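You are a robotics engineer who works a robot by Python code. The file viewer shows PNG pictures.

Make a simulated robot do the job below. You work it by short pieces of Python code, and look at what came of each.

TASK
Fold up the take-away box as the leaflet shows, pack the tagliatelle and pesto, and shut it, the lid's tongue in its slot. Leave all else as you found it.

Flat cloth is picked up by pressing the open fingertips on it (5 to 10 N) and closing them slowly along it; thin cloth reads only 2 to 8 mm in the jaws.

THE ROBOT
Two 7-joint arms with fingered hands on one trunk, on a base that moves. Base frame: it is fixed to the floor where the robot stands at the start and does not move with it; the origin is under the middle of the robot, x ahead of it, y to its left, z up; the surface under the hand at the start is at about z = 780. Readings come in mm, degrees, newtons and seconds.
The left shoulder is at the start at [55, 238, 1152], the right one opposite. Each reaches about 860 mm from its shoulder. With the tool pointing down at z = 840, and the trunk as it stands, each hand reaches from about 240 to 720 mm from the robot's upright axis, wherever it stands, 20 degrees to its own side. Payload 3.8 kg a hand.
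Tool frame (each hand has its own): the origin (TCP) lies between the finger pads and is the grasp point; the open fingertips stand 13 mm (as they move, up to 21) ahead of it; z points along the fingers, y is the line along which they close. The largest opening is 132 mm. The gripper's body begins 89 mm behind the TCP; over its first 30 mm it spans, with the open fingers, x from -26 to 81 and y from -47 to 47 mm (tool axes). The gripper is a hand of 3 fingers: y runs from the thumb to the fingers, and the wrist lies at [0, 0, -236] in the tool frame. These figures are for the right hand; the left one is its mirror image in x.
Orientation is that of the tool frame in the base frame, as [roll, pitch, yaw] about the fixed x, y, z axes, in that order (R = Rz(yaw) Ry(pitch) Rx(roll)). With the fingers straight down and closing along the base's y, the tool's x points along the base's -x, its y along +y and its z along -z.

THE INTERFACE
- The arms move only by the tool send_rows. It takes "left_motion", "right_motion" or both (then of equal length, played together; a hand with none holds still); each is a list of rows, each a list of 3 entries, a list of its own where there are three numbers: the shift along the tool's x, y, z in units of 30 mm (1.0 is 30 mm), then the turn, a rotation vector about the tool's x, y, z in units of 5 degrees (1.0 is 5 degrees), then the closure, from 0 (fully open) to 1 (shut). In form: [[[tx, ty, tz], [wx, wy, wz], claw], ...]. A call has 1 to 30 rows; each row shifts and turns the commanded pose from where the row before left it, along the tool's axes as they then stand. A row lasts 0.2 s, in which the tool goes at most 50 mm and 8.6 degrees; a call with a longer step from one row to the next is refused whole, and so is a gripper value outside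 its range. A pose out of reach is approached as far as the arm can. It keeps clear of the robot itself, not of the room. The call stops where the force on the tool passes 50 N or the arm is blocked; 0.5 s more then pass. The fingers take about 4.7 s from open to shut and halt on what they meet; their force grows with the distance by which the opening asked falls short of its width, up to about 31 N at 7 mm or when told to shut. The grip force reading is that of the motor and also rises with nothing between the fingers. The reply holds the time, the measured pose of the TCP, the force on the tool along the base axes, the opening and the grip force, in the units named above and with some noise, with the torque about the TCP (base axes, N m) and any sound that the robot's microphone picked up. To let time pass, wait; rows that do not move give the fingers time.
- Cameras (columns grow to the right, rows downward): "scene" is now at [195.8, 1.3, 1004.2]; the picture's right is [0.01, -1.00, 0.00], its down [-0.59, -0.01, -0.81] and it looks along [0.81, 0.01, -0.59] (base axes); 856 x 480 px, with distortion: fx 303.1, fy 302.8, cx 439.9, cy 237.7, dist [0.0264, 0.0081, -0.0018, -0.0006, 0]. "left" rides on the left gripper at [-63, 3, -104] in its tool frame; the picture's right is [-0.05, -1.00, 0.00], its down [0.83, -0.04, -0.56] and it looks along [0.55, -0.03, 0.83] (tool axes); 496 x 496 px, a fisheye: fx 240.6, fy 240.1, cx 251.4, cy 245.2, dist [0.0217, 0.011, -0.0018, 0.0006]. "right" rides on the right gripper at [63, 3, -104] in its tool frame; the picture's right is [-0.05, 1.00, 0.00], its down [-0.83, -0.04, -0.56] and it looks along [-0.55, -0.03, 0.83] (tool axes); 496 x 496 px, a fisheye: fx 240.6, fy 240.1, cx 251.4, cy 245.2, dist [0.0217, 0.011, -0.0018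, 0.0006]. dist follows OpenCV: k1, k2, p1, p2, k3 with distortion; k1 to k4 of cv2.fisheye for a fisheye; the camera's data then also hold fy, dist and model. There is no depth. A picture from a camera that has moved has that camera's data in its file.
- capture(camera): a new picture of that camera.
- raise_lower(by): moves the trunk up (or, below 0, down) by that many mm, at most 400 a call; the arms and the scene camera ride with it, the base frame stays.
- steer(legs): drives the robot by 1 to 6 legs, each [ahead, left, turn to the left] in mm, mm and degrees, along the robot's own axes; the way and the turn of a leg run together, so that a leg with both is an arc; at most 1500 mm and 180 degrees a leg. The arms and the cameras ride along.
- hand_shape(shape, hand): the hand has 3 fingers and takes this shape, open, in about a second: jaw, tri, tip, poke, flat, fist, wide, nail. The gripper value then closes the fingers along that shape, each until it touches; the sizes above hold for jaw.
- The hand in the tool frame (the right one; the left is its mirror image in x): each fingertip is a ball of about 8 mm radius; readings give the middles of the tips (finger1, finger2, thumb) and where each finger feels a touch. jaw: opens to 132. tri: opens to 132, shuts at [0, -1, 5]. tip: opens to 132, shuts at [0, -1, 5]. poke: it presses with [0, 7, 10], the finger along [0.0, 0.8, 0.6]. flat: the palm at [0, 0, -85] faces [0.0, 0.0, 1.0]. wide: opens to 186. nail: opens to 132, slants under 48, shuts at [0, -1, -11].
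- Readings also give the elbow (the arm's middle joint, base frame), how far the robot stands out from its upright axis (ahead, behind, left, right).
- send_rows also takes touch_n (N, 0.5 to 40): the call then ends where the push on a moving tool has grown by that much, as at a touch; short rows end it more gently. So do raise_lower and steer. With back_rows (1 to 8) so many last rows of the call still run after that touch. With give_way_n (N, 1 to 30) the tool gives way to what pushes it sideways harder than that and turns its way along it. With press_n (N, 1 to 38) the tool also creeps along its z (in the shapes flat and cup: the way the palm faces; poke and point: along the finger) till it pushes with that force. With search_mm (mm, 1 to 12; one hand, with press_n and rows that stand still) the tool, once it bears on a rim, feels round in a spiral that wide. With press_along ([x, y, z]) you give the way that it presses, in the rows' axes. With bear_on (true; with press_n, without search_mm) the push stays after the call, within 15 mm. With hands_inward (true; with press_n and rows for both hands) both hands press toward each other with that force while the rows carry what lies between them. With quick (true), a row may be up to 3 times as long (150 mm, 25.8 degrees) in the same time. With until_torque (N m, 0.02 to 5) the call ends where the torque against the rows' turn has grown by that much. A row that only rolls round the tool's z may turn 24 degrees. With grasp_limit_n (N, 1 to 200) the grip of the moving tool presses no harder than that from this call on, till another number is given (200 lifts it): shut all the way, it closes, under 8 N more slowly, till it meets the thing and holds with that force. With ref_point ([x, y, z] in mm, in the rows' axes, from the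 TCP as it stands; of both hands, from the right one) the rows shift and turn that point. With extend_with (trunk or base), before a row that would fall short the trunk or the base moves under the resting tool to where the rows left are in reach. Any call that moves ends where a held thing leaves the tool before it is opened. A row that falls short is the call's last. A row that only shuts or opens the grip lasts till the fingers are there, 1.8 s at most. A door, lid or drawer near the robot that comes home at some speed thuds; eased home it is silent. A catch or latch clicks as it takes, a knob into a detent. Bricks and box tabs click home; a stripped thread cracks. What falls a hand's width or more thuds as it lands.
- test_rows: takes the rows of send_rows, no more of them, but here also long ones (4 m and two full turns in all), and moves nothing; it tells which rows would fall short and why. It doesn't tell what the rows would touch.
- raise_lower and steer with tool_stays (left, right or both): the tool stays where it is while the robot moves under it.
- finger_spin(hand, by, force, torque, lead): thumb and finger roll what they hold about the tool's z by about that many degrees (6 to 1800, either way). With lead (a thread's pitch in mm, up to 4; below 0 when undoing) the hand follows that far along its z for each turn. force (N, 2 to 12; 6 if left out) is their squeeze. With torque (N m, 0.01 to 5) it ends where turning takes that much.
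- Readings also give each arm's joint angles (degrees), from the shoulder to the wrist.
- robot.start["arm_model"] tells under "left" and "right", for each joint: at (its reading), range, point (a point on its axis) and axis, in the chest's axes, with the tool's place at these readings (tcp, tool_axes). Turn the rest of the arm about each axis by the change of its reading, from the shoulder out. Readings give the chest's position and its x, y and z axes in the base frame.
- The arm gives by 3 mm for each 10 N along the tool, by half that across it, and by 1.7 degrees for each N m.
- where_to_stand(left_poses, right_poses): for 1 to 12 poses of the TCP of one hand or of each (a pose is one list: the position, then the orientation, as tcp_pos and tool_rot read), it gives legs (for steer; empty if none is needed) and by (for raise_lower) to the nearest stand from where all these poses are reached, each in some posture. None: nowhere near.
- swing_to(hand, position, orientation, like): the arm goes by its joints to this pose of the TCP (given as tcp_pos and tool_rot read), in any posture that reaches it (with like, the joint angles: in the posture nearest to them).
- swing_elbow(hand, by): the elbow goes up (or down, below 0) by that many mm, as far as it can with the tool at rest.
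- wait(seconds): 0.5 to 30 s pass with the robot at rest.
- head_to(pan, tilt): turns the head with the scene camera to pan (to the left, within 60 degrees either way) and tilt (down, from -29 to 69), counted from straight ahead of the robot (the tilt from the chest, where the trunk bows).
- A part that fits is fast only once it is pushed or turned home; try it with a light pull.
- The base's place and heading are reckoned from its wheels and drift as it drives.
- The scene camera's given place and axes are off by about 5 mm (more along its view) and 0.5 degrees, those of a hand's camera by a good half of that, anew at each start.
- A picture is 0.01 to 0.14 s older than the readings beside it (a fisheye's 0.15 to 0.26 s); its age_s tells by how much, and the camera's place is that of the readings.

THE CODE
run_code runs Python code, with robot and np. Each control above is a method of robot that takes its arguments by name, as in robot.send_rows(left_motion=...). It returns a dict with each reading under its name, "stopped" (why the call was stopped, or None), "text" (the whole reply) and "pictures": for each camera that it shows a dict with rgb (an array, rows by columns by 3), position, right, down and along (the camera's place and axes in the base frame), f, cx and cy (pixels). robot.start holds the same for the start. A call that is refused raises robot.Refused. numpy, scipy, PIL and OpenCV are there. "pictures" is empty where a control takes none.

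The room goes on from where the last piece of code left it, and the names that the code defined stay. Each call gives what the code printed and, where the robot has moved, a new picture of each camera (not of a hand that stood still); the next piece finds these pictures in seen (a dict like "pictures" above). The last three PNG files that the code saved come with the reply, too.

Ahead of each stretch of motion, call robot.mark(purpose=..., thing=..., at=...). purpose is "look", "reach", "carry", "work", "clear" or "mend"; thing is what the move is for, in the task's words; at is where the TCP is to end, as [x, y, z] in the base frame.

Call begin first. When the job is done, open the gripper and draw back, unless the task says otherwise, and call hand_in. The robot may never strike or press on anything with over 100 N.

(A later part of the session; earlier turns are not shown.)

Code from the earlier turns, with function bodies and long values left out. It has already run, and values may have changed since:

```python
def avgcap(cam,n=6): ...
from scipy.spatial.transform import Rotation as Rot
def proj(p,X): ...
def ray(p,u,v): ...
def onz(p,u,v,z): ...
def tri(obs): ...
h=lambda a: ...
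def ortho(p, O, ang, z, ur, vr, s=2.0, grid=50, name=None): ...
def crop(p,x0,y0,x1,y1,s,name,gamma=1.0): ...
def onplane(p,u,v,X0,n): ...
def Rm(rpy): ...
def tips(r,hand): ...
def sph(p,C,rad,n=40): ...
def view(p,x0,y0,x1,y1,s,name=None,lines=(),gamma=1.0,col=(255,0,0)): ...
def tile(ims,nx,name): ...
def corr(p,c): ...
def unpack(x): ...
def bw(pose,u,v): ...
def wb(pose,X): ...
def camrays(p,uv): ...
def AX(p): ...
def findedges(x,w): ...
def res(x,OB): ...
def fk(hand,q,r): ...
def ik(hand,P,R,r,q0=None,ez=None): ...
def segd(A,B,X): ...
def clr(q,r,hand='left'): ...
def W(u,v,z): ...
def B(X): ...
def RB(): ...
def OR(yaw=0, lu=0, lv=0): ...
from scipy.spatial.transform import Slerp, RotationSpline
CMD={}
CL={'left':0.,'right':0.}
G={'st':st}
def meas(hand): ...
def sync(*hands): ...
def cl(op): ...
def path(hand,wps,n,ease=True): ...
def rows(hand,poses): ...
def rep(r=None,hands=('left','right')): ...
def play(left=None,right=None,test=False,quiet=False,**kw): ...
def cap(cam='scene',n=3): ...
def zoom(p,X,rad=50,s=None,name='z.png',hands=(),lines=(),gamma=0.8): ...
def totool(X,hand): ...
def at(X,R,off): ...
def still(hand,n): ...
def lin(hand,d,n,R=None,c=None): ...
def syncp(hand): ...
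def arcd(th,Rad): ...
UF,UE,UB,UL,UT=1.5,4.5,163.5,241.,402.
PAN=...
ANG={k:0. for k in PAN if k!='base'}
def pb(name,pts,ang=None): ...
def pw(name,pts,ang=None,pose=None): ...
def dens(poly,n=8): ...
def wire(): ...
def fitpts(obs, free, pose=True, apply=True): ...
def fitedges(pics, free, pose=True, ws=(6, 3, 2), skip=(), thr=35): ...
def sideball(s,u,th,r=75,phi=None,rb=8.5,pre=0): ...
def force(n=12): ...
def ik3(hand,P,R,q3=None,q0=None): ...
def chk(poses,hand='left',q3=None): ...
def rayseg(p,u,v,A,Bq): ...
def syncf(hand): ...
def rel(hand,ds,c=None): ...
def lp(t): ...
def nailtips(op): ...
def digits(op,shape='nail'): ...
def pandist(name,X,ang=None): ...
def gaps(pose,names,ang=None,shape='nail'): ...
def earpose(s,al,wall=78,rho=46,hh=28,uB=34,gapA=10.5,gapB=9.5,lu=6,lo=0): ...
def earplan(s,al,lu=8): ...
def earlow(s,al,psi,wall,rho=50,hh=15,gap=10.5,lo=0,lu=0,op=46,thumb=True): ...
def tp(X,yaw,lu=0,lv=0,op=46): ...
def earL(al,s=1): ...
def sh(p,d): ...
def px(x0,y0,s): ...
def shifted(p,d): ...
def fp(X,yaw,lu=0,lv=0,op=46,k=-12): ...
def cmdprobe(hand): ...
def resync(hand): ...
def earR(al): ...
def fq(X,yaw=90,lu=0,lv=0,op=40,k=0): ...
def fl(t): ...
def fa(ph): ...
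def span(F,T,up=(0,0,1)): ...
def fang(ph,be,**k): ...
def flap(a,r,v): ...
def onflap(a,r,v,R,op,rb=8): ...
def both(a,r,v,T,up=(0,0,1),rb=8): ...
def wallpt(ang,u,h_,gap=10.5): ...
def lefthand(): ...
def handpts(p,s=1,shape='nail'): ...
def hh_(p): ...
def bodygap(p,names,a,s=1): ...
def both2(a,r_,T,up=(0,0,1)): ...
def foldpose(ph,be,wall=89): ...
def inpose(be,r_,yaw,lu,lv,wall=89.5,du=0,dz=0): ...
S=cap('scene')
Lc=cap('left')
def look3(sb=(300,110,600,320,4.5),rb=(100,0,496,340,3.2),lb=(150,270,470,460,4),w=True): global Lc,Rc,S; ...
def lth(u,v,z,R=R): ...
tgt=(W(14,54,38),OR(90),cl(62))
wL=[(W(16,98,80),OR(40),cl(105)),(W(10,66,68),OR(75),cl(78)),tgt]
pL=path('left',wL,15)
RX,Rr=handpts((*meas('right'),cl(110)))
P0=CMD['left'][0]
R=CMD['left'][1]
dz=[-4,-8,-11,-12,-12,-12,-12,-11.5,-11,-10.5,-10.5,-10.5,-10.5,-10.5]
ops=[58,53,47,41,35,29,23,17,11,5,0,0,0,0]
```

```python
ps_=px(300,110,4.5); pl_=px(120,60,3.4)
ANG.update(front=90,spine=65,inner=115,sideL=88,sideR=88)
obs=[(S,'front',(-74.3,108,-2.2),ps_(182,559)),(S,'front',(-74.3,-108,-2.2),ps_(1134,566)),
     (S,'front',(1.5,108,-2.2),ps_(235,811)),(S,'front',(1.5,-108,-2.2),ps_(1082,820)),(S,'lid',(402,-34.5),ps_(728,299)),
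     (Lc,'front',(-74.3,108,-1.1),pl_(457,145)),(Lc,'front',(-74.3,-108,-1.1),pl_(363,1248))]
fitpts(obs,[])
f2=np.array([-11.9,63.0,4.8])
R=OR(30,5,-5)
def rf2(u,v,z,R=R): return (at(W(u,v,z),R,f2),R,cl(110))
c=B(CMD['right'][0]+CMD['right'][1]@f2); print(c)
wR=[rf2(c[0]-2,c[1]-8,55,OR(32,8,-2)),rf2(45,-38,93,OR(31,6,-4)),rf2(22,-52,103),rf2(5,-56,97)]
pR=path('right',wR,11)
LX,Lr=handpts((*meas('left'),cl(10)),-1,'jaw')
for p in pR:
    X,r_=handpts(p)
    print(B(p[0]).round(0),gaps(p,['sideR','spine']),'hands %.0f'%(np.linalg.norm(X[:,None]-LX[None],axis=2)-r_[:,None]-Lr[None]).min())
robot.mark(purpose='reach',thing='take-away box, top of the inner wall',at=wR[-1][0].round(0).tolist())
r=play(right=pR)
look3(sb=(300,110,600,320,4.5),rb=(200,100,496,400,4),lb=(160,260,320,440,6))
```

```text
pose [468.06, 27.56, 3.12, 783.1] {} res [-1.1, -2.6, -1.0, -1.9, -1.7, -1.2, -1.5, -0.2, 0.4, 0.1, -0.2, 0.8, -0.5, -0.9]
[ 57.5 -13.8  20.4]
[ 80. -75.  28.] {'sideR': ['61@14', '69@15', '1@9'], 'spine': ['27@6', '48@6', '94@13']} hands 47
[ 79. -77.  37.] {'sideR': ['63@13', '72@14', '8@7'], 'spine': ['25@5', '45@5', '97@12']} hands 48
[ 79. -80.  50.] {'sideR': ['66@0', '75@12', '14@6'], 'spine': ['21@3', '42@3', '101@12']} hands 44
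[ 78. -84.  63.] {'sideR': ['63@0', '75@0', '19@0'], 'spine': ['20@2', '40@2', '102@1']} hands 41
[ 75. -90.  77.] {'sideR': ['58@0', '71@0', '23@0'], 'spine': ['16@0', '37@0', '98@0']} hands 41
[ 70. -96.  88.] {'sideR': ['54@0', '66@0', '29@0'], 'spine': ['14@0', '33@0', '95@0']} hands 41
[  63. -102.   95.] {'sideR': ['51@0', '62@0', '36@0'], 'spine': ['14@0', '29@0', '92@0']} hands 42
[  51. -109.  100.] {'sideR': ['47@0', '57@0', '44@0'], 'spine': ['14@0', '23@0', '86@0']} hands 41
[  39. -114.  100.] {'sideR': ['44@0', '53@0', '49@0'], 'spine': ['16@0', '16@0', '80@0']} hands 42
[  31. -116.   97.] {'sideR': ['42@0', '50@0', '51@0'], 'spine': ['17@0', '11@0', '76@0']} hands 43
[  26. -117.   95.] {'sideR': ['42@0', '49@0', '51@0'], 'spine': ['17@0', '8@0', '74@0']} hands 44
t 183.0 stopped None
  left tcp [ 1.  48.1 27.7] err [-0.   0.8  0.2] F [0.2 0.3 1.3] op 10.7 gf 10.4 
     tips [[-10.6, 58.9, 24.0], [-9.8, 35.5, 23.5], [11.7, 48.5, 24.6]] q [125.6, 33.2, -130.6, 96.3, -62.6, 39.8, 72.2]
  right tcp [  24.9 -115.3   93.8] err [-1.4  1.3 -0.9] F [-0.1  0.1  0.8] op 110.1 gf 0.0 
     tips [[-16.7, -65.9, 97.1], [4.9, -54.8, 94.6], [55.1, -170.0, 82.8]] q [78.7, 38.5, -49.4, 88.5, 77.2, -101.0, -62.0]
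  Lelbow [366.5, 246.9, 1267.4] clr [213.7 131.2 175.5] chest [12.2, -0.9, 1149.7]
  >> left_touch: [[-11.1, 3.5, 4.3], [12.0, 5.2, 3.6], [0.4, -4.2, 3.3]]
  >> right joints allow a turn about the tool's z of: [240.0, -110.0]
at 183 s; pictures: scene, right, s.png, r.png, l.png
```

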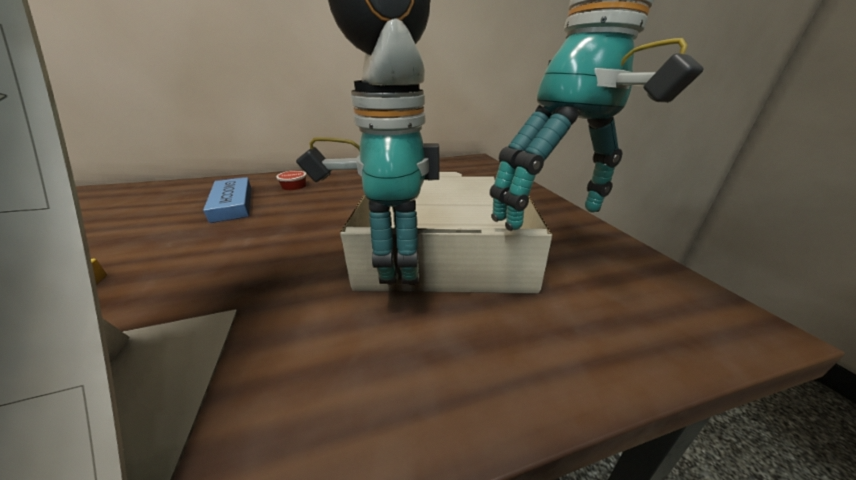

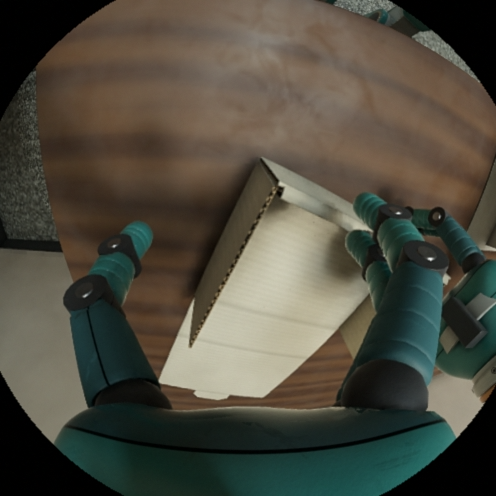

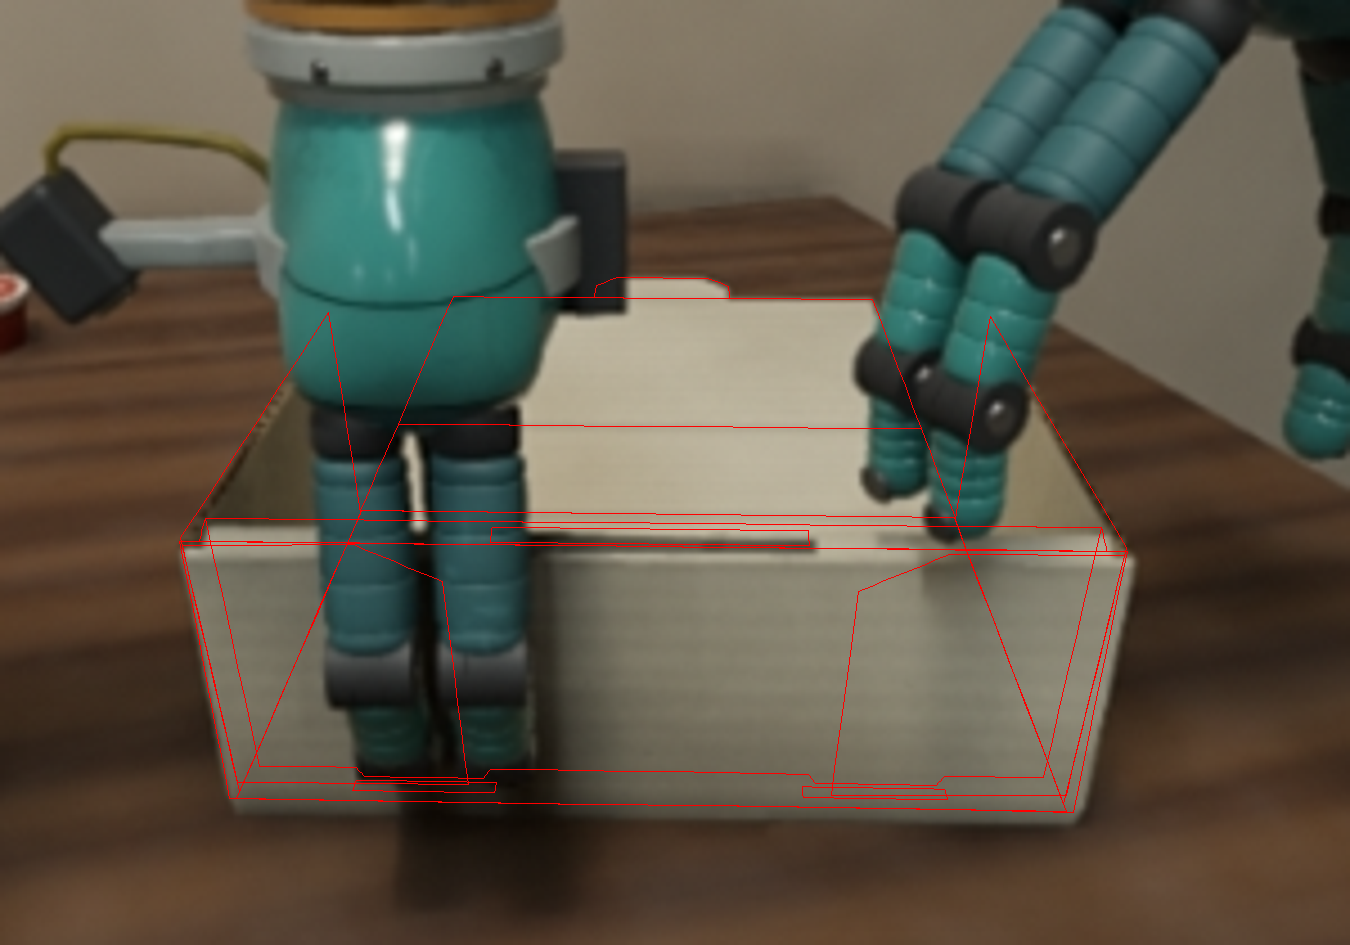

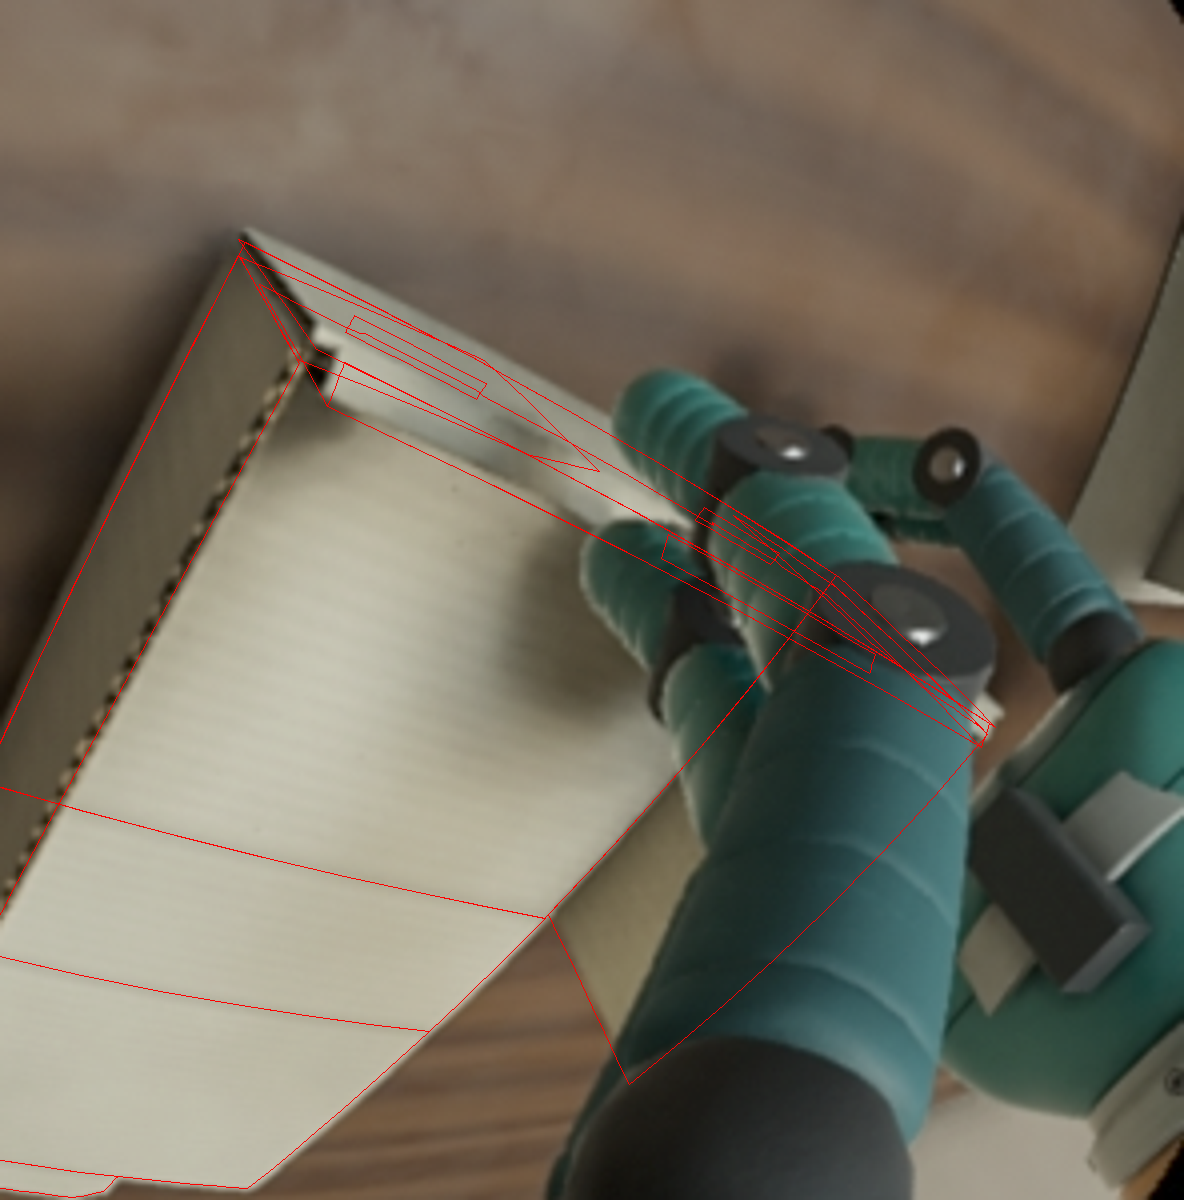

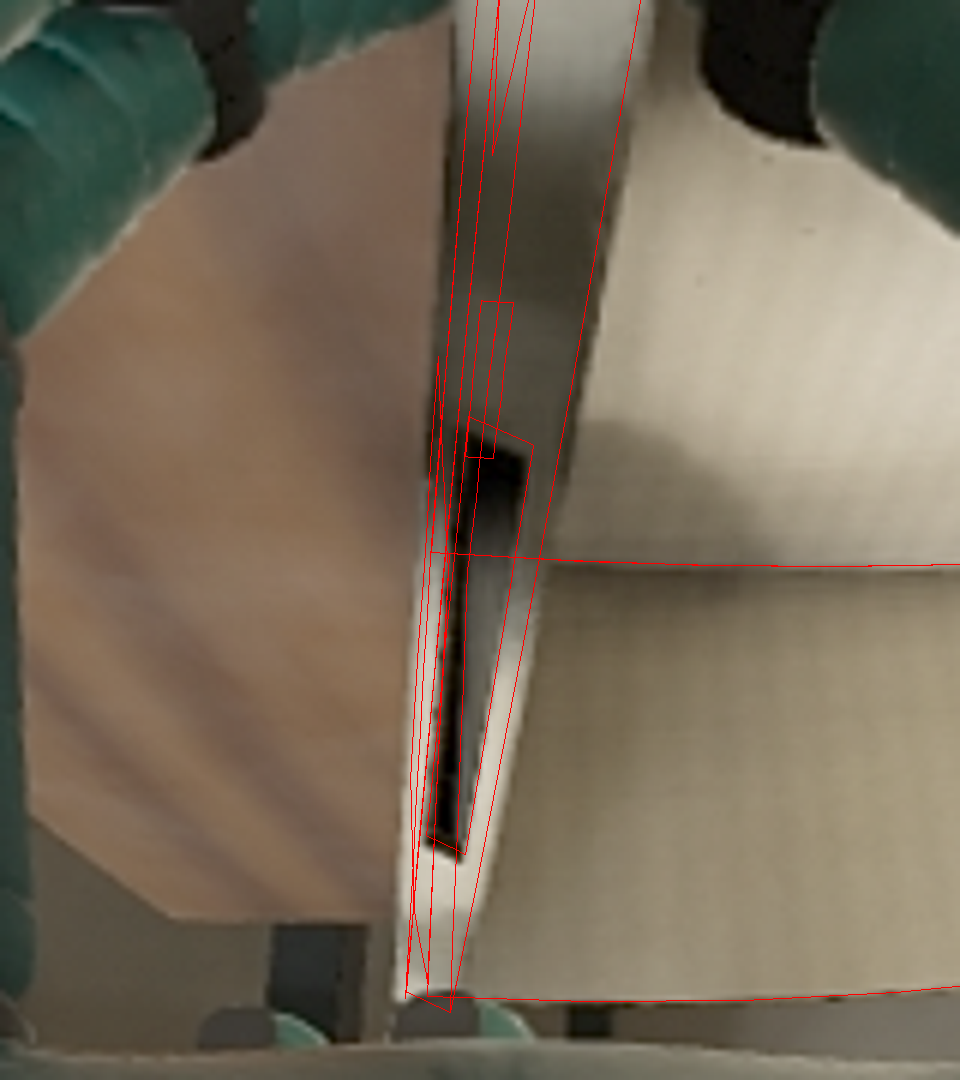

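```python
p=rf2(4.3,-56,87.5)
robot.mark(purpose='work',thing='take-away box, press tabs into their slots',at=rf2(4.3,-56,83)[0].round(0).tolist())
r=play(right=path('right',[p],3),quiet=True)
r=play(right=[p]*9,press_n=26,press_along=(CMD['right'][1].T@np.array([0,0,-1.])).round(3).tolist())
resync('right')
look3(sb=(300,110,600,320,4.5),rb=(200,100,496,400,4),lb=(160,60,400,440,3.2),w=False)
```

```text
t 186.2 stopped None
  left tcp [ 1.1 47.2 27.1] err [ 0.1 -0.1 -0.4] F [ 1.3  0.7 -0.3] op 10.7 gf 10.3 
     tips [[-9.4, 59.0, 23.7], [-9.7, 34.6, 22.9], [12.7, 46.7, 23.6]] q [125.5, 33.1, -130.6, 96.2, -62.6, 39.8, 72.2]
  right tcp [  27.2 -115.2   75.8] err [ 1.6  1.4 -9.4] F [ 1.2 -6.1 25. ] op 111.6 gf 0.0 
     tips [[-14.6, -66.2, 82.1], [4.5, -51.1, 82.8], [57.6, -169.0, 61.5]] q [75.9, 38.6, -48.6, 87.1, 77.2, -97.6, -65.1]
  Lelbow [362.7, 248.9, 1264.9] clr [214.8 131.3 175.1] chest [11.1, -0.7, 1150.5]
  >> left_mean force: [0.8, 1.16, 0.78]
  >> left_touch: [[-11.5, 4.4, 4.3], [12.2, 4.9, 3.9], [-0.3, -5.2, 3.2]]
  >> right_mean force: [1.09, -6.76, 18.92]
  >> right_touch: [-, [-14.3, 72.1, 11.5], -]
  >> right joints allow a turn about the tool's z of: [240.0, -110.0]
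  >> heard: click, click
at 186 s; pictures: scene, right, s.png, r.png, l.png
```

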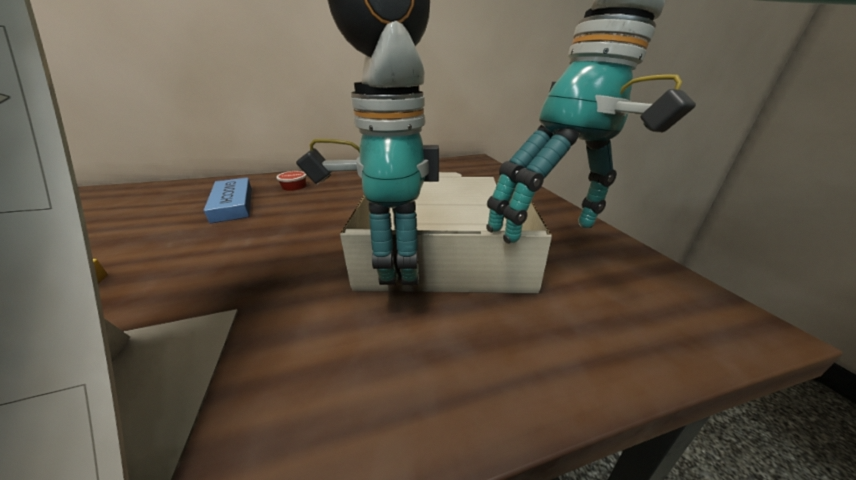

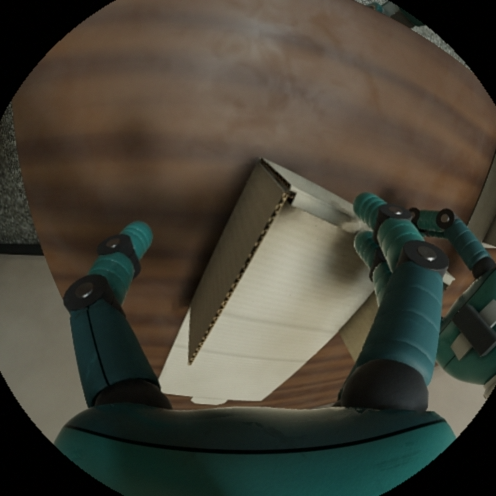

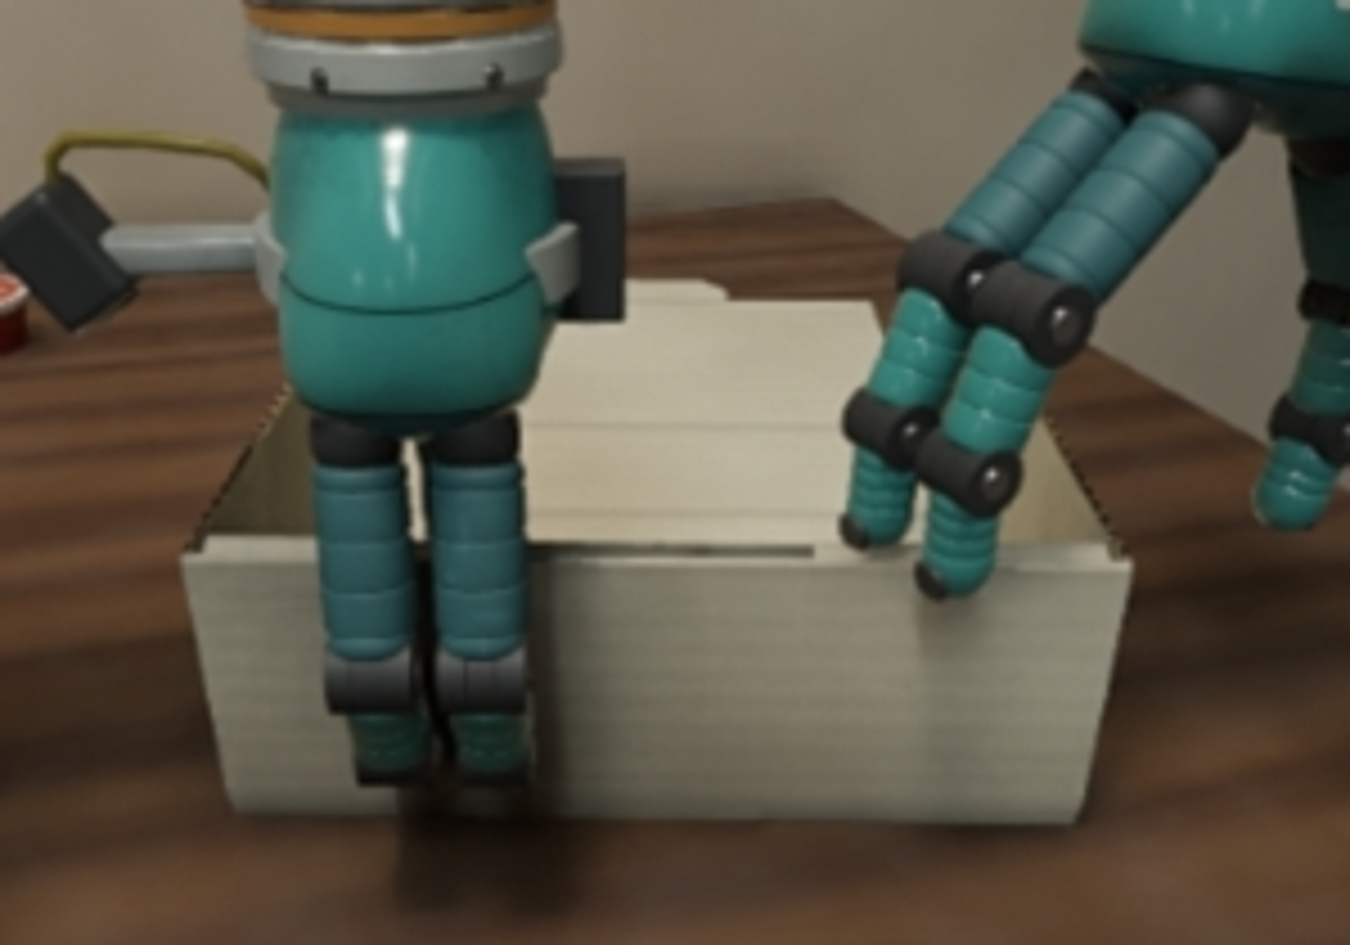

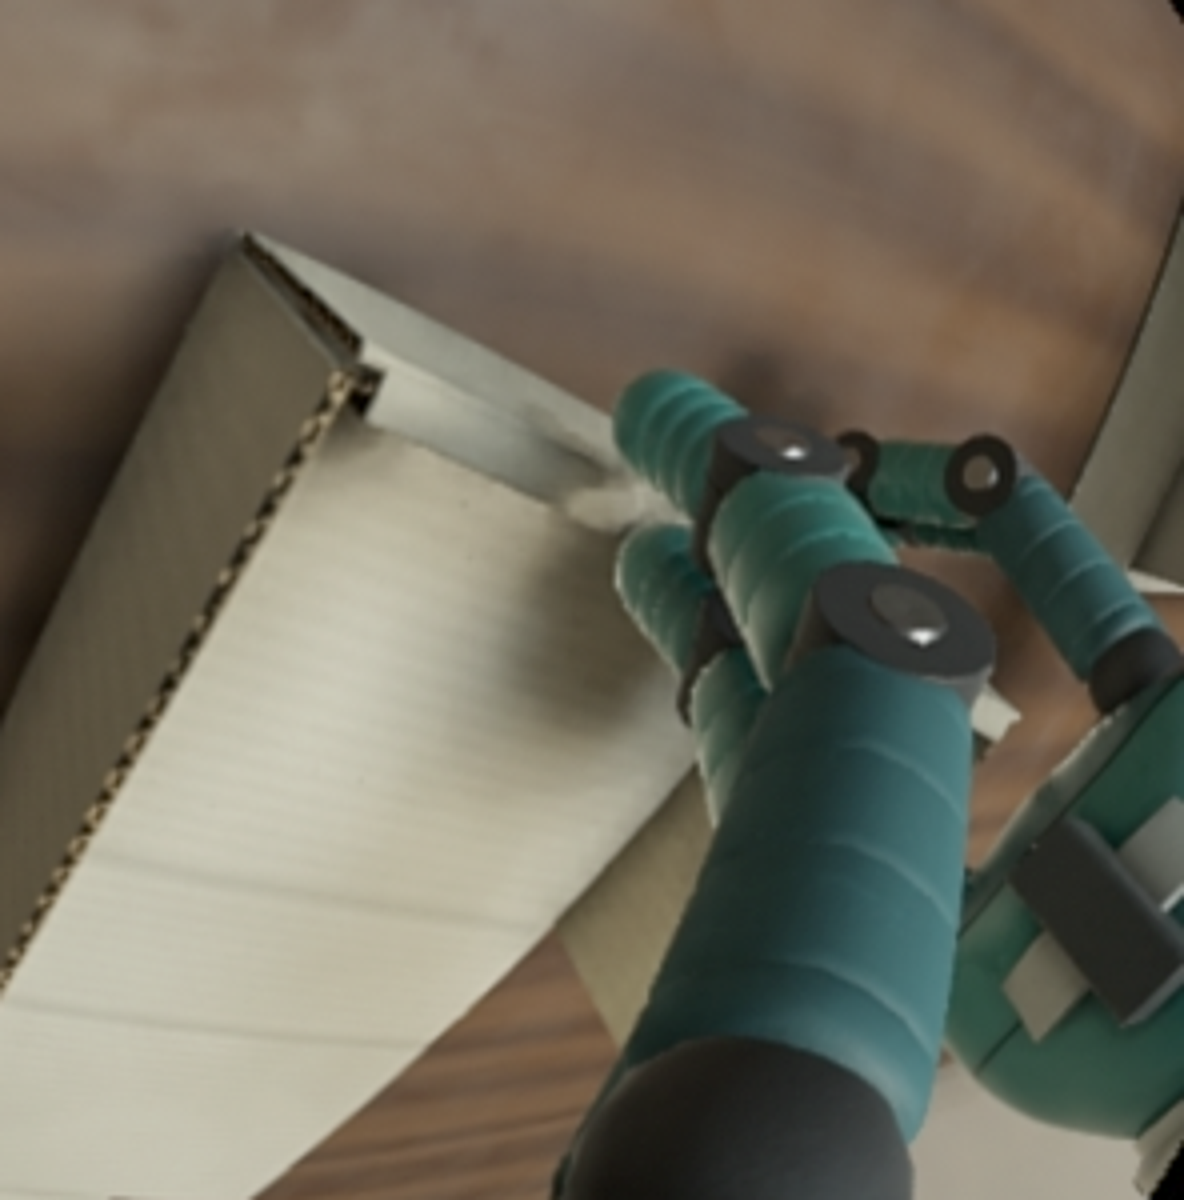

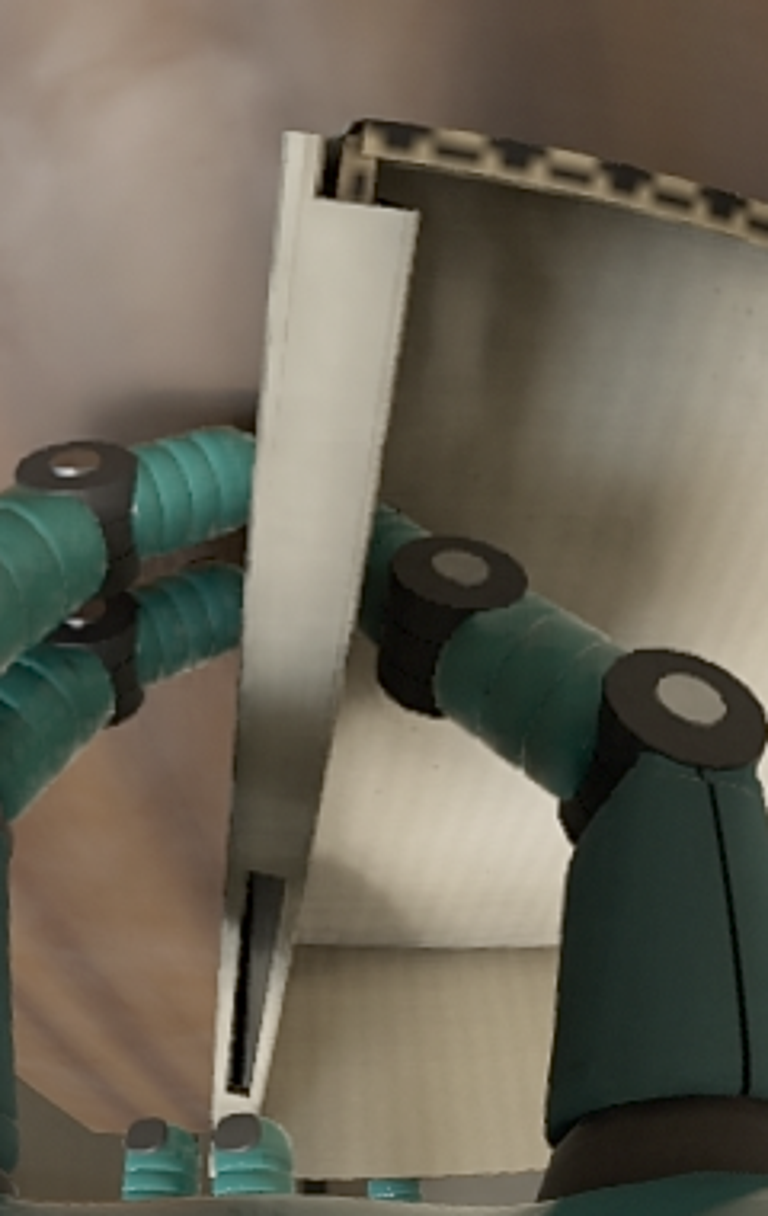

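```python
ANG.update(spine=90,inner=90,front=90,sideL=89,sideR=89,earL=90,earR=90)
am=robot.start['arm_model']['right']
print({k:(v if k!='joints' else [(j['at'],j['range']) for j in v]) for k,v in am.items()})
print(PAN['back'],PAN['lid'],PAN['tongue'])
for op in (5,45,70,100):
    print(op,[digits(op)[0][0][i].round(0).tolist() for i in (0,3,8,15)],[digits(op,'jaw')[0][0][i].round(0).tolist() for i in (0,3,8,15)])
```

```text
{'at': [79.44, 48.61, -39.15, 96.59, 78.06, -112.51, -32.42], 'range': [[-66.0, 170.0], [-23.0, 147.0], [-147.0, 147.0], [2.0, 144.0], [-164.0, 164.0], [-115.0, 115.0], [-172.0, 172.0]], 'point': [[20.0, -173.9, 0.0], [40.1, -238.0, 15.9], [121.2, -290.6, 16.4], [324.3, -392.1, 32.6], [385.4, -331.4, 82.8], [459.6, -173.6, 185.5], [475.2, -173.6, 132.7]], 'axis': [[0.0, -0.9553, 0.2955], [-0.1832, -0.2905, -0.9392], [0.8389, -0.5443, 0.0047], [-0.2818, -0.4268, 0.8593], [0.3664, 0.7799, 0.5075], [0.8093, -0.5362, 0.2397], [0.2838, -0.0004, -0.9589]], 'slides': [False, False, False, False, False, False, False], 'tcp': [526.6, -173.7, -41.2], 'tool_axes': [[-0.9589, 0.0001, -0.2838], [0.0002, 1.0, -0.0003], [0.2838, -0.0004, -0.9589]]}
('base', (163.5, 0), (0, -1), [(163.5, -106.7), (241.0, -106.7), (241.0, 106.7), (163.5, 106.7)]) ('back', (241.0, 0), (0, -1), [(241.0, -106.7), (402.0, -106.7), (402.0, -34.5), (402.0, 34.5), (402.0, 106.7), (241.0, 106.7)]) ('lid', (402.0, 0), (0, -1), [(402.0, -34.5), (422, -34.5), (435, -24), (435, 24), (422, 34.5), (402.0, 34.5)])
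5 [[12.0, 10.0, -11.0], [12.0, 31.0, -19.0], [12.0, 52.0, -45.0], [12.0, 28.0, -92.0]] [[12.0, 10.0, 5.0], [12.0, 20.0, -15.0], [12.0, 41.0, -41.0], [12.0, 28.0, -92.0]]
45 [[12.0, 30.0, -11.0], [12.0, 51.0, -19.0], [12.0, 61.0, -51.0], [12.0, 28.0, -92.0]] [[12.0, 30.0, 5.0], [12.0, 38.0, -16.0], [12.0, 53.0, -45.0], [12.0, 28.0, -92.0]]
70 [[12.0, 42.0, 3.0], [12.0, 52.0, -17.0], [12.0, 60.0, -50.0], [12.0, 28.0, -92.0]] [[12.0, 43.0, 5.0], [12.0, 50.0, -16.0], [12.0, 58.0, -48.0], [12.0, 28.0, -92.0]]
100 [[12.0, 56.0, 5.0], [12.0, 61.0, -17.0], [12.0, 60.0, -50.0], [12.0, 28.0, -92.0]] [[12.0, 58.0, 5.0], [12.0, 61.0, -17.0], [12.0, 61.0, -50.0], [12.0, 28.0, -92.0]]
at 186 s; pictures: none, as the robot has not moved
```

```python
def lidframe(a,b):
    A=dict(ANG,back=a,lid=b); O_=pw('lid',(UL,0,-1.1),A)[0]
    t=pw('lid',(UL+1,0,-1.1),A)[0]-O_; n=pw('lid',(UL,0,-2.1),A)[0]-O_; v=RB()[:,1]
    return O_,t,n,v,A
def lidpose(a,b,r_,v_,al,ph,ro,op,gap=0):
    O_,t,n,v,A=lidframe(a,b)
    R=np.array([t,n,v]).T@Rot.from_euler('YXZ',[al,-ph,ro],degrees=True).as_matrix()
    X=O_+t*r_+v*v_+n*(1.1+8+gap+12*abs(R[:,0]@n))
    return (at(X,R,nailtips(op)[1]),R,cl(op)),A
def shoulder(hand): return fk(hand,G['st'][hand+'_joint angles'],G['st'])[2][1]
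def rinfo(p,A,q=None,hand='right',names=('lid','sideR'),shape='nail'):
    q,er=ik(hand,p[0],p[1],G['st'],q); X,r_=handpts(p,1 if hand=='right' else -1,shape)
    w=p[0]-236*p[1][:,2]
    print(B(p[0]).round(0),'wrist',B(w).round(0),'d %.0f'%np.linalg.norm(w-shoulder(hand)),'q',q.round(0),'%.1f'%er,'tab %.0f'%(X[:,2]-r_-780.5).min(),gaps(p,names,A,shape),bodygap(p,names,A,1 if hand=='right' else -1))
    return q
keys=[(14,5,48,-86,35,42,0,45),(30,7,50,-86,35,36,0,45),(50,8,52,-85,28,28,0,45),(70,8,55,-84,18,20,0,45),(90,8,60,-82,5,12,0,45),(86,11,132,-80,-8,0,0,45),(86,11,132,-80,-8,0,0,3),(89,46,132,-80,0,0,0,3),(89,61,132,-80,0,0,0,3),(89,70,125,-80,0,-55,0,80),(90,90,125,-80,0,-65,0,80)]
q=None
for k in keys:
    p,A=lidpose(*k); q=rinfo(p,A,[80,20,-50,30,70,-60,100] if q is None else q)
print(B(shoulder('right')))
```

```text
[298. -63.  45.] wrist [ 151. -206.  161.] d 617 q [ 77.  16. -26.  26.  89. -36. 100.] 0.0 tab 2 {'lid': ['0@0', '0@0', '28@0'], 'sideR': ['80@15', '58@15', '79@15']} [46, 20]
[278. -64.  84.] wrist [ 107. -221.  129.] d 588 q [ 61.  16. -16.  49.  96. -29.  78.] 0.0 tab 29 {'lid': ['0@0', '0@0', '32@0'], 'sideR': ['63@15', '42@15', '55@15']} [43, 0]
[237. -64. 119.] wrist [  91. -248.   95.] d 588 q [ 57.  10.   1.  49. 111. -48.  32.] 0.0 tab 50 {'lid': ['0@0', '0@0', '37@0'], 'sideR': ['55@15', '34@15', '43@15']} [42, 8]
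[188. -64. 136.] wrist [  95. -275.   86.] d 597 q [ 58.  12.   5.  43. 115. -67.   6.] 0.0 tab 41 {'lid': ['0@0', '0@0', '40@0'], 'sideR': ['58@14', '38@14', '45@14']} [44, 27]
[138. -65. 136.] wrist [  92. -295.  109.] d 585 q [ 56.  16.   1.  50. 112. -77.  -9.] 0.0 tab 65 {'lid': ['0@0', '0@0', '43@0'], 'sideR': ['67@10', '46@10', '35@9']} [46, 46]
[133. -69. 204.] wrist [ 129. -303.  237.] d 576 q [ 66.  24.  -6.  55. 107. -85.   7.] 0.0 tab 168 {'lid': ['0@0', '0@0', '44@0'], 'sideR': ['141@0', '117@0', '116@5']} [44, 115]
[154. -69. 207.] wrist [ 150. -303.  240.] d 596 q [ 71.  23.  -6.  44. 107. -86.   2.] 0.0 tab 171 {'lid': ['0@0', '0@0', '2@0'], 'sideR': ['141@0', '117@0', '120@8']} [47, 117]
[ 72. -69. 171.] wrist [  72. -305.  171.] d 542 q [ 52.  19.   0.  69. 108. -85. -32.] 0.0 tab 125 {'lid': ['0@0', '0@0', '2@0'], 'sideR': ['106@0', '90@0', '47@8']} [48, 80]
[ 51. -69. 144.] wrist [  51. -305.  144.] d 534 q [ 47.  18.   1.  72. 106. -86. -48.] 0.0 tab 90 {'lid': ['0@0', '0@0', '2@0'], 'sideR': ['79@0', '68@0', '12@8']} [48, 60]
[  44. -121.  110.] wrist [ 113. -257.  291.] d 547 q [  68.   31.  -21.   67.   86. -107.  -48.] 0.0 tab 75 {'lid': ['0@0', '0@0', '59@0'], 'sideR': ['59@0', '51@0', '40@0']} [80, 115]
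[  39. -125.   72.] wrist [  39. -224.  286.] d 475 q [ 59.  34. -25.  91.  70. -97. -47.] 0.0 tab 42 {'lid': ['0@0', '0@0', '57@0'], 'sideR': ['23@0', '23@0', '49@0']} [85, 87]
[-428.5 -243.7  370.4]
at 186 s; pictures: none, as the robot has not moved
```

```python
keys=[(15,5,38,-86,30,46,-10,45),(30,7,48,-86,20,40,-10,45),(50,8,55,-85,8,30,-8,45),(70,8,58,-84,-2,20,-4,45),(90,8,62,-82,-8,10,0,45),(86,11,132,-80,-8,0,0,45)]
q=None
for k in keys:
    p,A=lidpose(*k); q=rinfo(p,A,[80,20,-50,30,70,-60,100] if q is None else q)
    print('     f1,f2',B(p[0]+np.array([[12,30,-11],[-12,30,-11]])@p[1].T).round(0).tolist())
p,A=lidpose(*keys[0])
print(np.degrees(Rot.from_matrix(CMD['right'][1].T@p[1]).as_rotvec()))
# left tilt about the front bottom edge
def tiltL(tau,dz=0):
    Rt=Rot.from_rotvec(-RB()[:,1]*np.radians(tau)).as_matrix(); O_=W(-3,0,-2)
    return (O_+Rt@(PL0[0]-O_)+[0,0,dz],Rt@PL0[1],1.0)
resync('left'); PL0=CMD['left']
chk([tiltL(0),tiltL(8),tiltL(15)])
```

```text
[283. -58.  38.] wrist [ 148. -200.  169.] d 612 q [ 76.  18. -31.  33.  84. -39.  96.] 0.0 tab 1 {'lid': ['0@0', '3@0', '23@0'], 'sideR': ['74@15', '52@15', '65@15']} [48, 9]
     f1,f2 [[288.0, -90.0, 28.0], [268.0, -81.0, 17.0]]
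[270. -58.  74.] wrist [ 129. -228.  158.] d 597 q [ 68.  19. -22.  44.  93. -39.  67.] 0.0 tab 34 {'lid': ['0@0', '3@0', '27@0'], 'sideR': ['74@15', '54@15', '53@15']} [48, 12]
     f1,f2 [[284.0, -89.0, 67.0], [268.0, -83.0, 50.0]]
[234. -60. 110.] wrist [ 119. -263.  149.] d 591 q [ 63.  19. -12.  47. 104. -52.  31.] 0.0 tab 76 {'lid': ['0@0', '3@0', '34@0'], 'sideR': ['75@15', '57@15', '51@14']} [48, 32]
     f1,f2 [[257.0, -86.0, 111.0], [247.0, -84.0, 89.0]]
[188. -64. 130.] wrist [ 111. -285.  154.] d 582 q [ 60.  21.  -9.  52. 108. -63.  13.] 0.0 tab 90 {'lid': ['0@0', '2@0', '39@0'], 'sideR': ['78@0', '59@0', '55@10']} [48, 51]
     f1,f2 [[214.0, -83.0, 139.0], [211.0, -85.0, 115.0]]
[138. -66. 134.] wrist [  92. -296.  161.] d 564 q [ 56.  23. -10.  60. 108. -71.  -0.] 0.0 tab 95 {'lid': ['0@0', '0@0', '43@0'], 'sideR': ['73@0', '50@0', '43@8']} [45, 62]
     f1,f2 [[163.0, -80.0, 152.0], [166.0, -84.0, 129.0]]
[133. -69. 204.] wrist [ 129. -303.  237.] d 576 q [ 66.  26. -11.  55. 111. -82.   6.] 0.0 tab 168 {'lid': ['0@0', '0@0', '44@0'], 'sideR': ['141@0', '117@0', '116@5']} [44, 115]
     f1,f2 [[161.0, -79.0, 221.0], [164.0, -82.0, 198.0]]
[  61.6  -37.2 -126.9]
[ 1.1 47.7 28. ] [ 125.5   33.3 -130.6   96.5  -63.1   39.5   72.6] 0.0 [ 362.9  247.8 1268.5] [214.7 130.4 173.8]
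[-3.1 47.7 28.2] [ 126.9   33.9 -130.6  104.7  -83.9   36.4   93.7] 0.0 [ 360.   249.1 1277. ] [221.6 125.1 160.7]
[-6.8 47.7 28. ] [ 127.3   33.6 -130.6  110.9 -103.    38.   113.1] 0.0 [ 359.5  246.7 1278.7] [223.3 121.9 152.8]
at 186 s; pictures: scene
```

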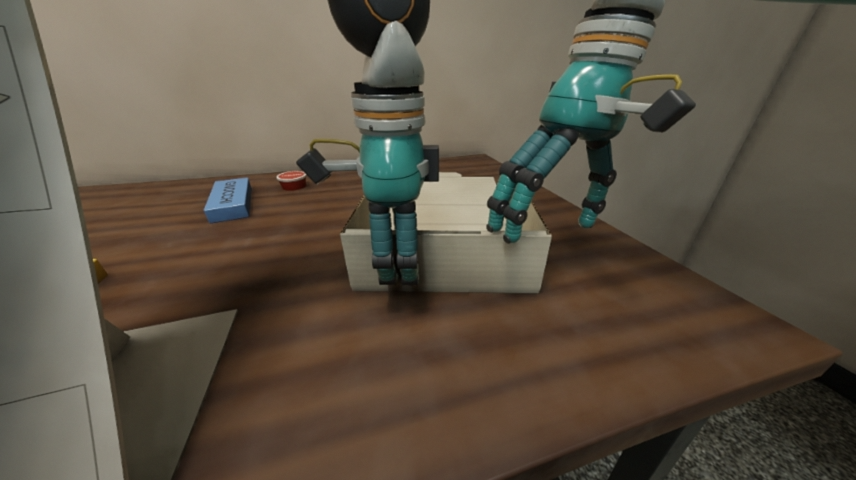

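```python
def untilt(p,tau):
    Rt=Rot.from_rotvec(-RB()[:,1]*np.radians(tau)).as_matrix(); O_=W(-1,0,-2)
    return (O_+Rt.T@(p[0]-O_),Rt.T@p[1],p[2])
At=dict(ANG,back=-4,lid=-3)
for al,ph,ro,r_ in [(30,46,-10,38),(28,48,0,42),(26,52,5,42),(26,52,15,42),(26,56,5,42),(26,56,-20,42)]:
    p,A=lidpose(16,5,r_,-88,al,ph,ro,45); rinfo(p,A,[80,20,-50,30,70,-60,100])
    print('   tilted',bodygap(untilt(p,13),['lid','sideR'],At),gaps(untilt(p,13),['lid','sideR'],At))
```

```text
[282. -60.  40.] wrist [ 145. -202.  169.] d 609 q [ 74.  18. -31.  35.  84. -38.  97.] 0.0 tab 2 {'lid': ['0@0', '3@0', '23@0'], 'sideR': ['73@15', '52@15', '63@15']} [49, 8]
   tilted [26, 20] {'lid': ['15@0', '12@12', '7@0'], 'sideR': ['84@15', '61@15', '74@15']}
[290. -62.  43.] wrist [ 157. -201.  181.] d 617 q [ 79.  17. -31.  27.  85. -40. 102.] 0.0 tab 6 {'lid': ['0@0', '0@0', '24@0'], 'sideR': ['78@15', '56@15', '78@15']} [52, 21]
   tilted [29, 32] {'lid': ['14@0', '10@11', '11@0'], 'sideR': ['90@15', '67@15', '88@15']}
[292. -62.  41.] wrist [ 166. -192.  192.] d 623 q [ 84.  14. -32.  17.  86. -42. 104.] 0.0 tab 7 {'lid': ['2@0', '-2@5', '20@0'], 'sideR': ['80@15', '57@15', '87@15']} [53, 30]
   tilted [30, 38] {'lid': ['15@0', '7@11', '9@0'], 'sideR': ['92@15', '69@15', '96@15']}
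[297. -65.  41.] wrist [ 171. -195.  192.] d 627 q [ 88.  14. -47.  11. 104. -41. 109.] 2.9 tab 7 {'lid': ['4@0', '-5@6', '17@0'], 'sideR': ['81@15', '58@15', '94@15']} [52, 37]
   tilted [30, 45] {'lid': ['18@0', '4@11', '9@0'], 'sideR': ['92@12', '70@12', '104@15']}
[293. -61.  40.] wrist [ 169. -180.  201.] d 624 q [ 88.  12. -36.  11.  86. -42. 106.] 0.3 tab 9 {'lid': ['1@0', '-4@5', '16@0'], 'sideR': ['80@15', '58@15', '91@15']} [55, 34]
   tilted [31, 41] {'lid': ['15@0', '5@11', '6@0'], 'sideR': ['93@15', '70@15', '100@15']}
[283. -57.  33.] wrist [ 158. -175.  195.] d 617 q [ 81.  17. -39.  28.  78. -42.  94.] 0.0 tab 7 {'lid': ['0@0', '4@5', '13@0'], 'sideR': ['79@15', '58@15', '70@15']} [52, 15]
   tilted [28, 27] {'lid': ['14@0', '11@11', '-5@0'], 'sideR': ['92@15', '69@15', '80@15']}
at 186 s; pictures: none, as the robot has not moved
```

```python
K1=sh(lidpose(16,5,42,-88,28,48,0,45)[0],[0,0,3]); K0=sh(K1,[-6,-42,2])
R0=CMD['right'][1]; sl=Slerp([0,1],Rot.from_matrix([R0,K0[1]])); Rs=lambda t:sl(t).as_matrix()
print(B(CMD['right'][0]))
wR=[(W(27,-118,95),R0,cl(110)),(W(48,-130,118),Rs(.12),cl(104)),(W(140,-160,118),Rs(.52),cl(72)),(W(240,-135,76),Rs(.88),cl(48)),K0]
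pR=path('right',wR,25)
for p in pR[::2]: print(B(p[0]).round(0),gaps(p,['sideR','spine']),bodygap(p,['sideR'],ANG),bodygap(untilt(p,13),['sideR'],At))
print(np.abs(np.array([np.linalg.norm(x[1])*5 for x in rows('right',pR)])).round(1))
play(right=pR+[K1],test=True)
```

```text
[  25.8 -116.2   60.2]
[  26. -116.   71.] {'sideR': ['36@0', '43@0', '52@0'], 'spine': ['8@1', '-6@1', '75@0']} [80] [67]
[  30. -120.  104.] {'sideR': ['39@0', '46@0', '55@0'], 'spine': ['23@0', '18@0', '79@0']} [113] [98]
[  48. -130.  118.] {'sideR': ['30@0', '39@0', '65@0'], 'spine': ['26@0', '29@0', '104@0']} [126] [113]
[  67. -139.  118.] {'sideR': ['23@0', '26@0', '66@0'], 'spine': ['24@0', '30@0', '122@0']} [124] [110]
[  88. -148.  118.] {'sideR': ['29@0', '20@0', '68@0'], 'spine': ['43@0', '41@0', '141@0']} [122] [107]
[ 110. -155.  118.] {'sideR': ['42@0', '25@0', '70@0'], 'spine': ['67@3', '59@3', '160@0']} [120] [104]
[ 133. -159.  118.] {'sideR': ['54@0', '33@0', '70@0'], 'spine': ['92@6', '79@6', '174@15']} [118] [101]
[ 156. -160.  116.] {'sideR': ['61@0', '40@0', '74@0'], 'spine': ['112@8', '94@8', '181@15']} [115] [96]
[ 181. -155.  107.] {'sideR': ['62@0', '40@0', '74@0'], 'spine': ['133@8', '112@8', '184@15']} [106] [84]
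[ 206. -148.   94.] {'sideR': ['63@0', '40@0', '73@0'], 'spine': ['160@8', '138@8', '188@15']} [91] [64]
[ 234. -137.   79.] {'sideR': ['78@0', '54@0', '79@0'], 'spine': ['189@14', '166@14', '197@15']} [72] [48]
[ 266. -118.   60.] {'sideR': ['92@14', '70@14', '82@15'], 'spine': ['217@15', '193@15', '211@15']} [49] [41]
[ 284. -104.   48.] {'sideR': ['96@15', '74@15', '80@15'], 'spine': ['233@15', '211@15', '222@15']} [41] [46]
[0.  0.  4.1 6.4 6.4 6.4 6.4 6.4 6.4 6.4 6.4 6.4 6.4 6.4 6.4 6.4 6.4 6.4
 6.4 6.4 6.4 6.4 6.4 4.3 2.1]
every row is in reach
right fingertips at the last pose, as now bent (base frame): [[770.0, -65.0, 787.0], [750.0, -58.0, 777.0], [766.0, 24.0, 879.0]]
at 186 s; pictures: scene
```

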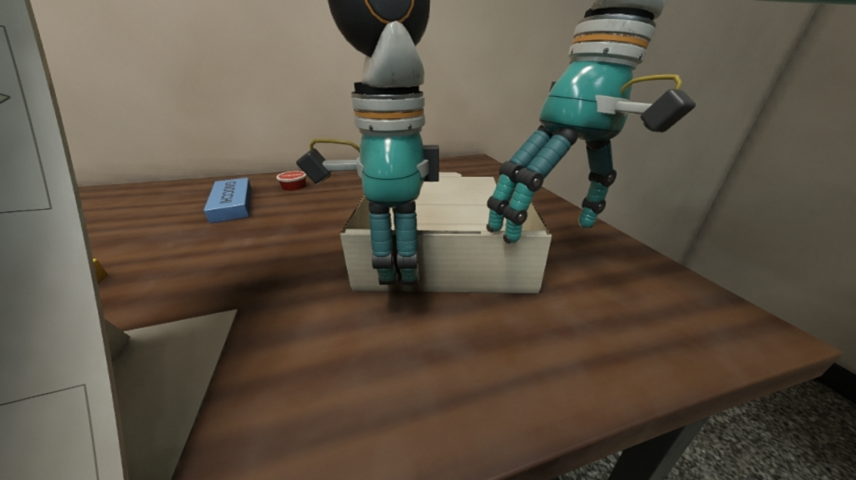

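```python
wR[1]=(wR[1][0],wR[1][1],cl(110)); pR=path('right',wR,24)
taus=[0]*11+[0,0,0.5,1.5,3,5,7,9,11,12.7,14,14.7,15]; dzs=[0]*10+[-2,-4,-6]+[-6.5]*11
pL=[tiltL(t,d) for t,d in zip(taus,dzs)]
robot.mark(purpose='reach',thing='take-away box, back wall and lid',at=K1[0].round(0).tolist())
r=play(left=pL,right=pR,grasp_limit_n=20)
def wiret(tau,A):
    Rt=Rot.from_rotvec(-RB()[:,1]*np.radians(tau)).as_matrix(); O_=W(-1,0,-2)
    return [O_+(pw(k,dens(v[3]),A)-O_)@Rt.T for k,v in PAN.items()]
S=cap('scene');Lc=cap('left');Rc=cap('right')
view(S,300,60,640,320,4,'s.png',wiret(13,At)); view(Rc,0,0,496,496,2.4,'r.png',wiret(13,At),gamma=.8)
```

```text
t 193.6 stopped None
  left tcp [-6.2 47.3 27. ] err [ 0.6 -0.4  5.5] F [ 0.1  0.6 10.5] op 10.3 gf 19.6 
     tips [[-15.4, 59.2, 20.9], [-14.2, 35.3, 20.0], [4.5, 46.9, 26.3]] q [124.5, 35.7, -127.1, 110.8, -104.3, 41.4, 111.3]
  right tcp [ 283.2 -105.9   51.2] err [-0.3 -2.2  2.8] F [ 0.5 -0.8  0.9] op 43.6 gf 0.0 
     tips [[284.0, -138.3, 38.6], [264.0, -126.8, 30.7], [279.0, -92.7, 80.5]] q [100.4, 28.9, -128.3, 39.1, 35.0, 25.9, -119.2]
  Lelbow [361.7, 260.5, 1267.2] clr [211.  113.9 152.2] chest [11.2, 0.1, 1149.6]
  >> left_touch: [[-11.6, 3.3, 4.5], [12.4, 4.6, 3.9], [-0.1, -5.1, 1.3]]
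  >> left joints allow a turn about the tool's z of: [290.0, -70.0]
  >> right joints allow a turn about the tool's z of: [300.0, -90.0]
at 194 s; pictures: scene, right, left, s.png, r.png
```

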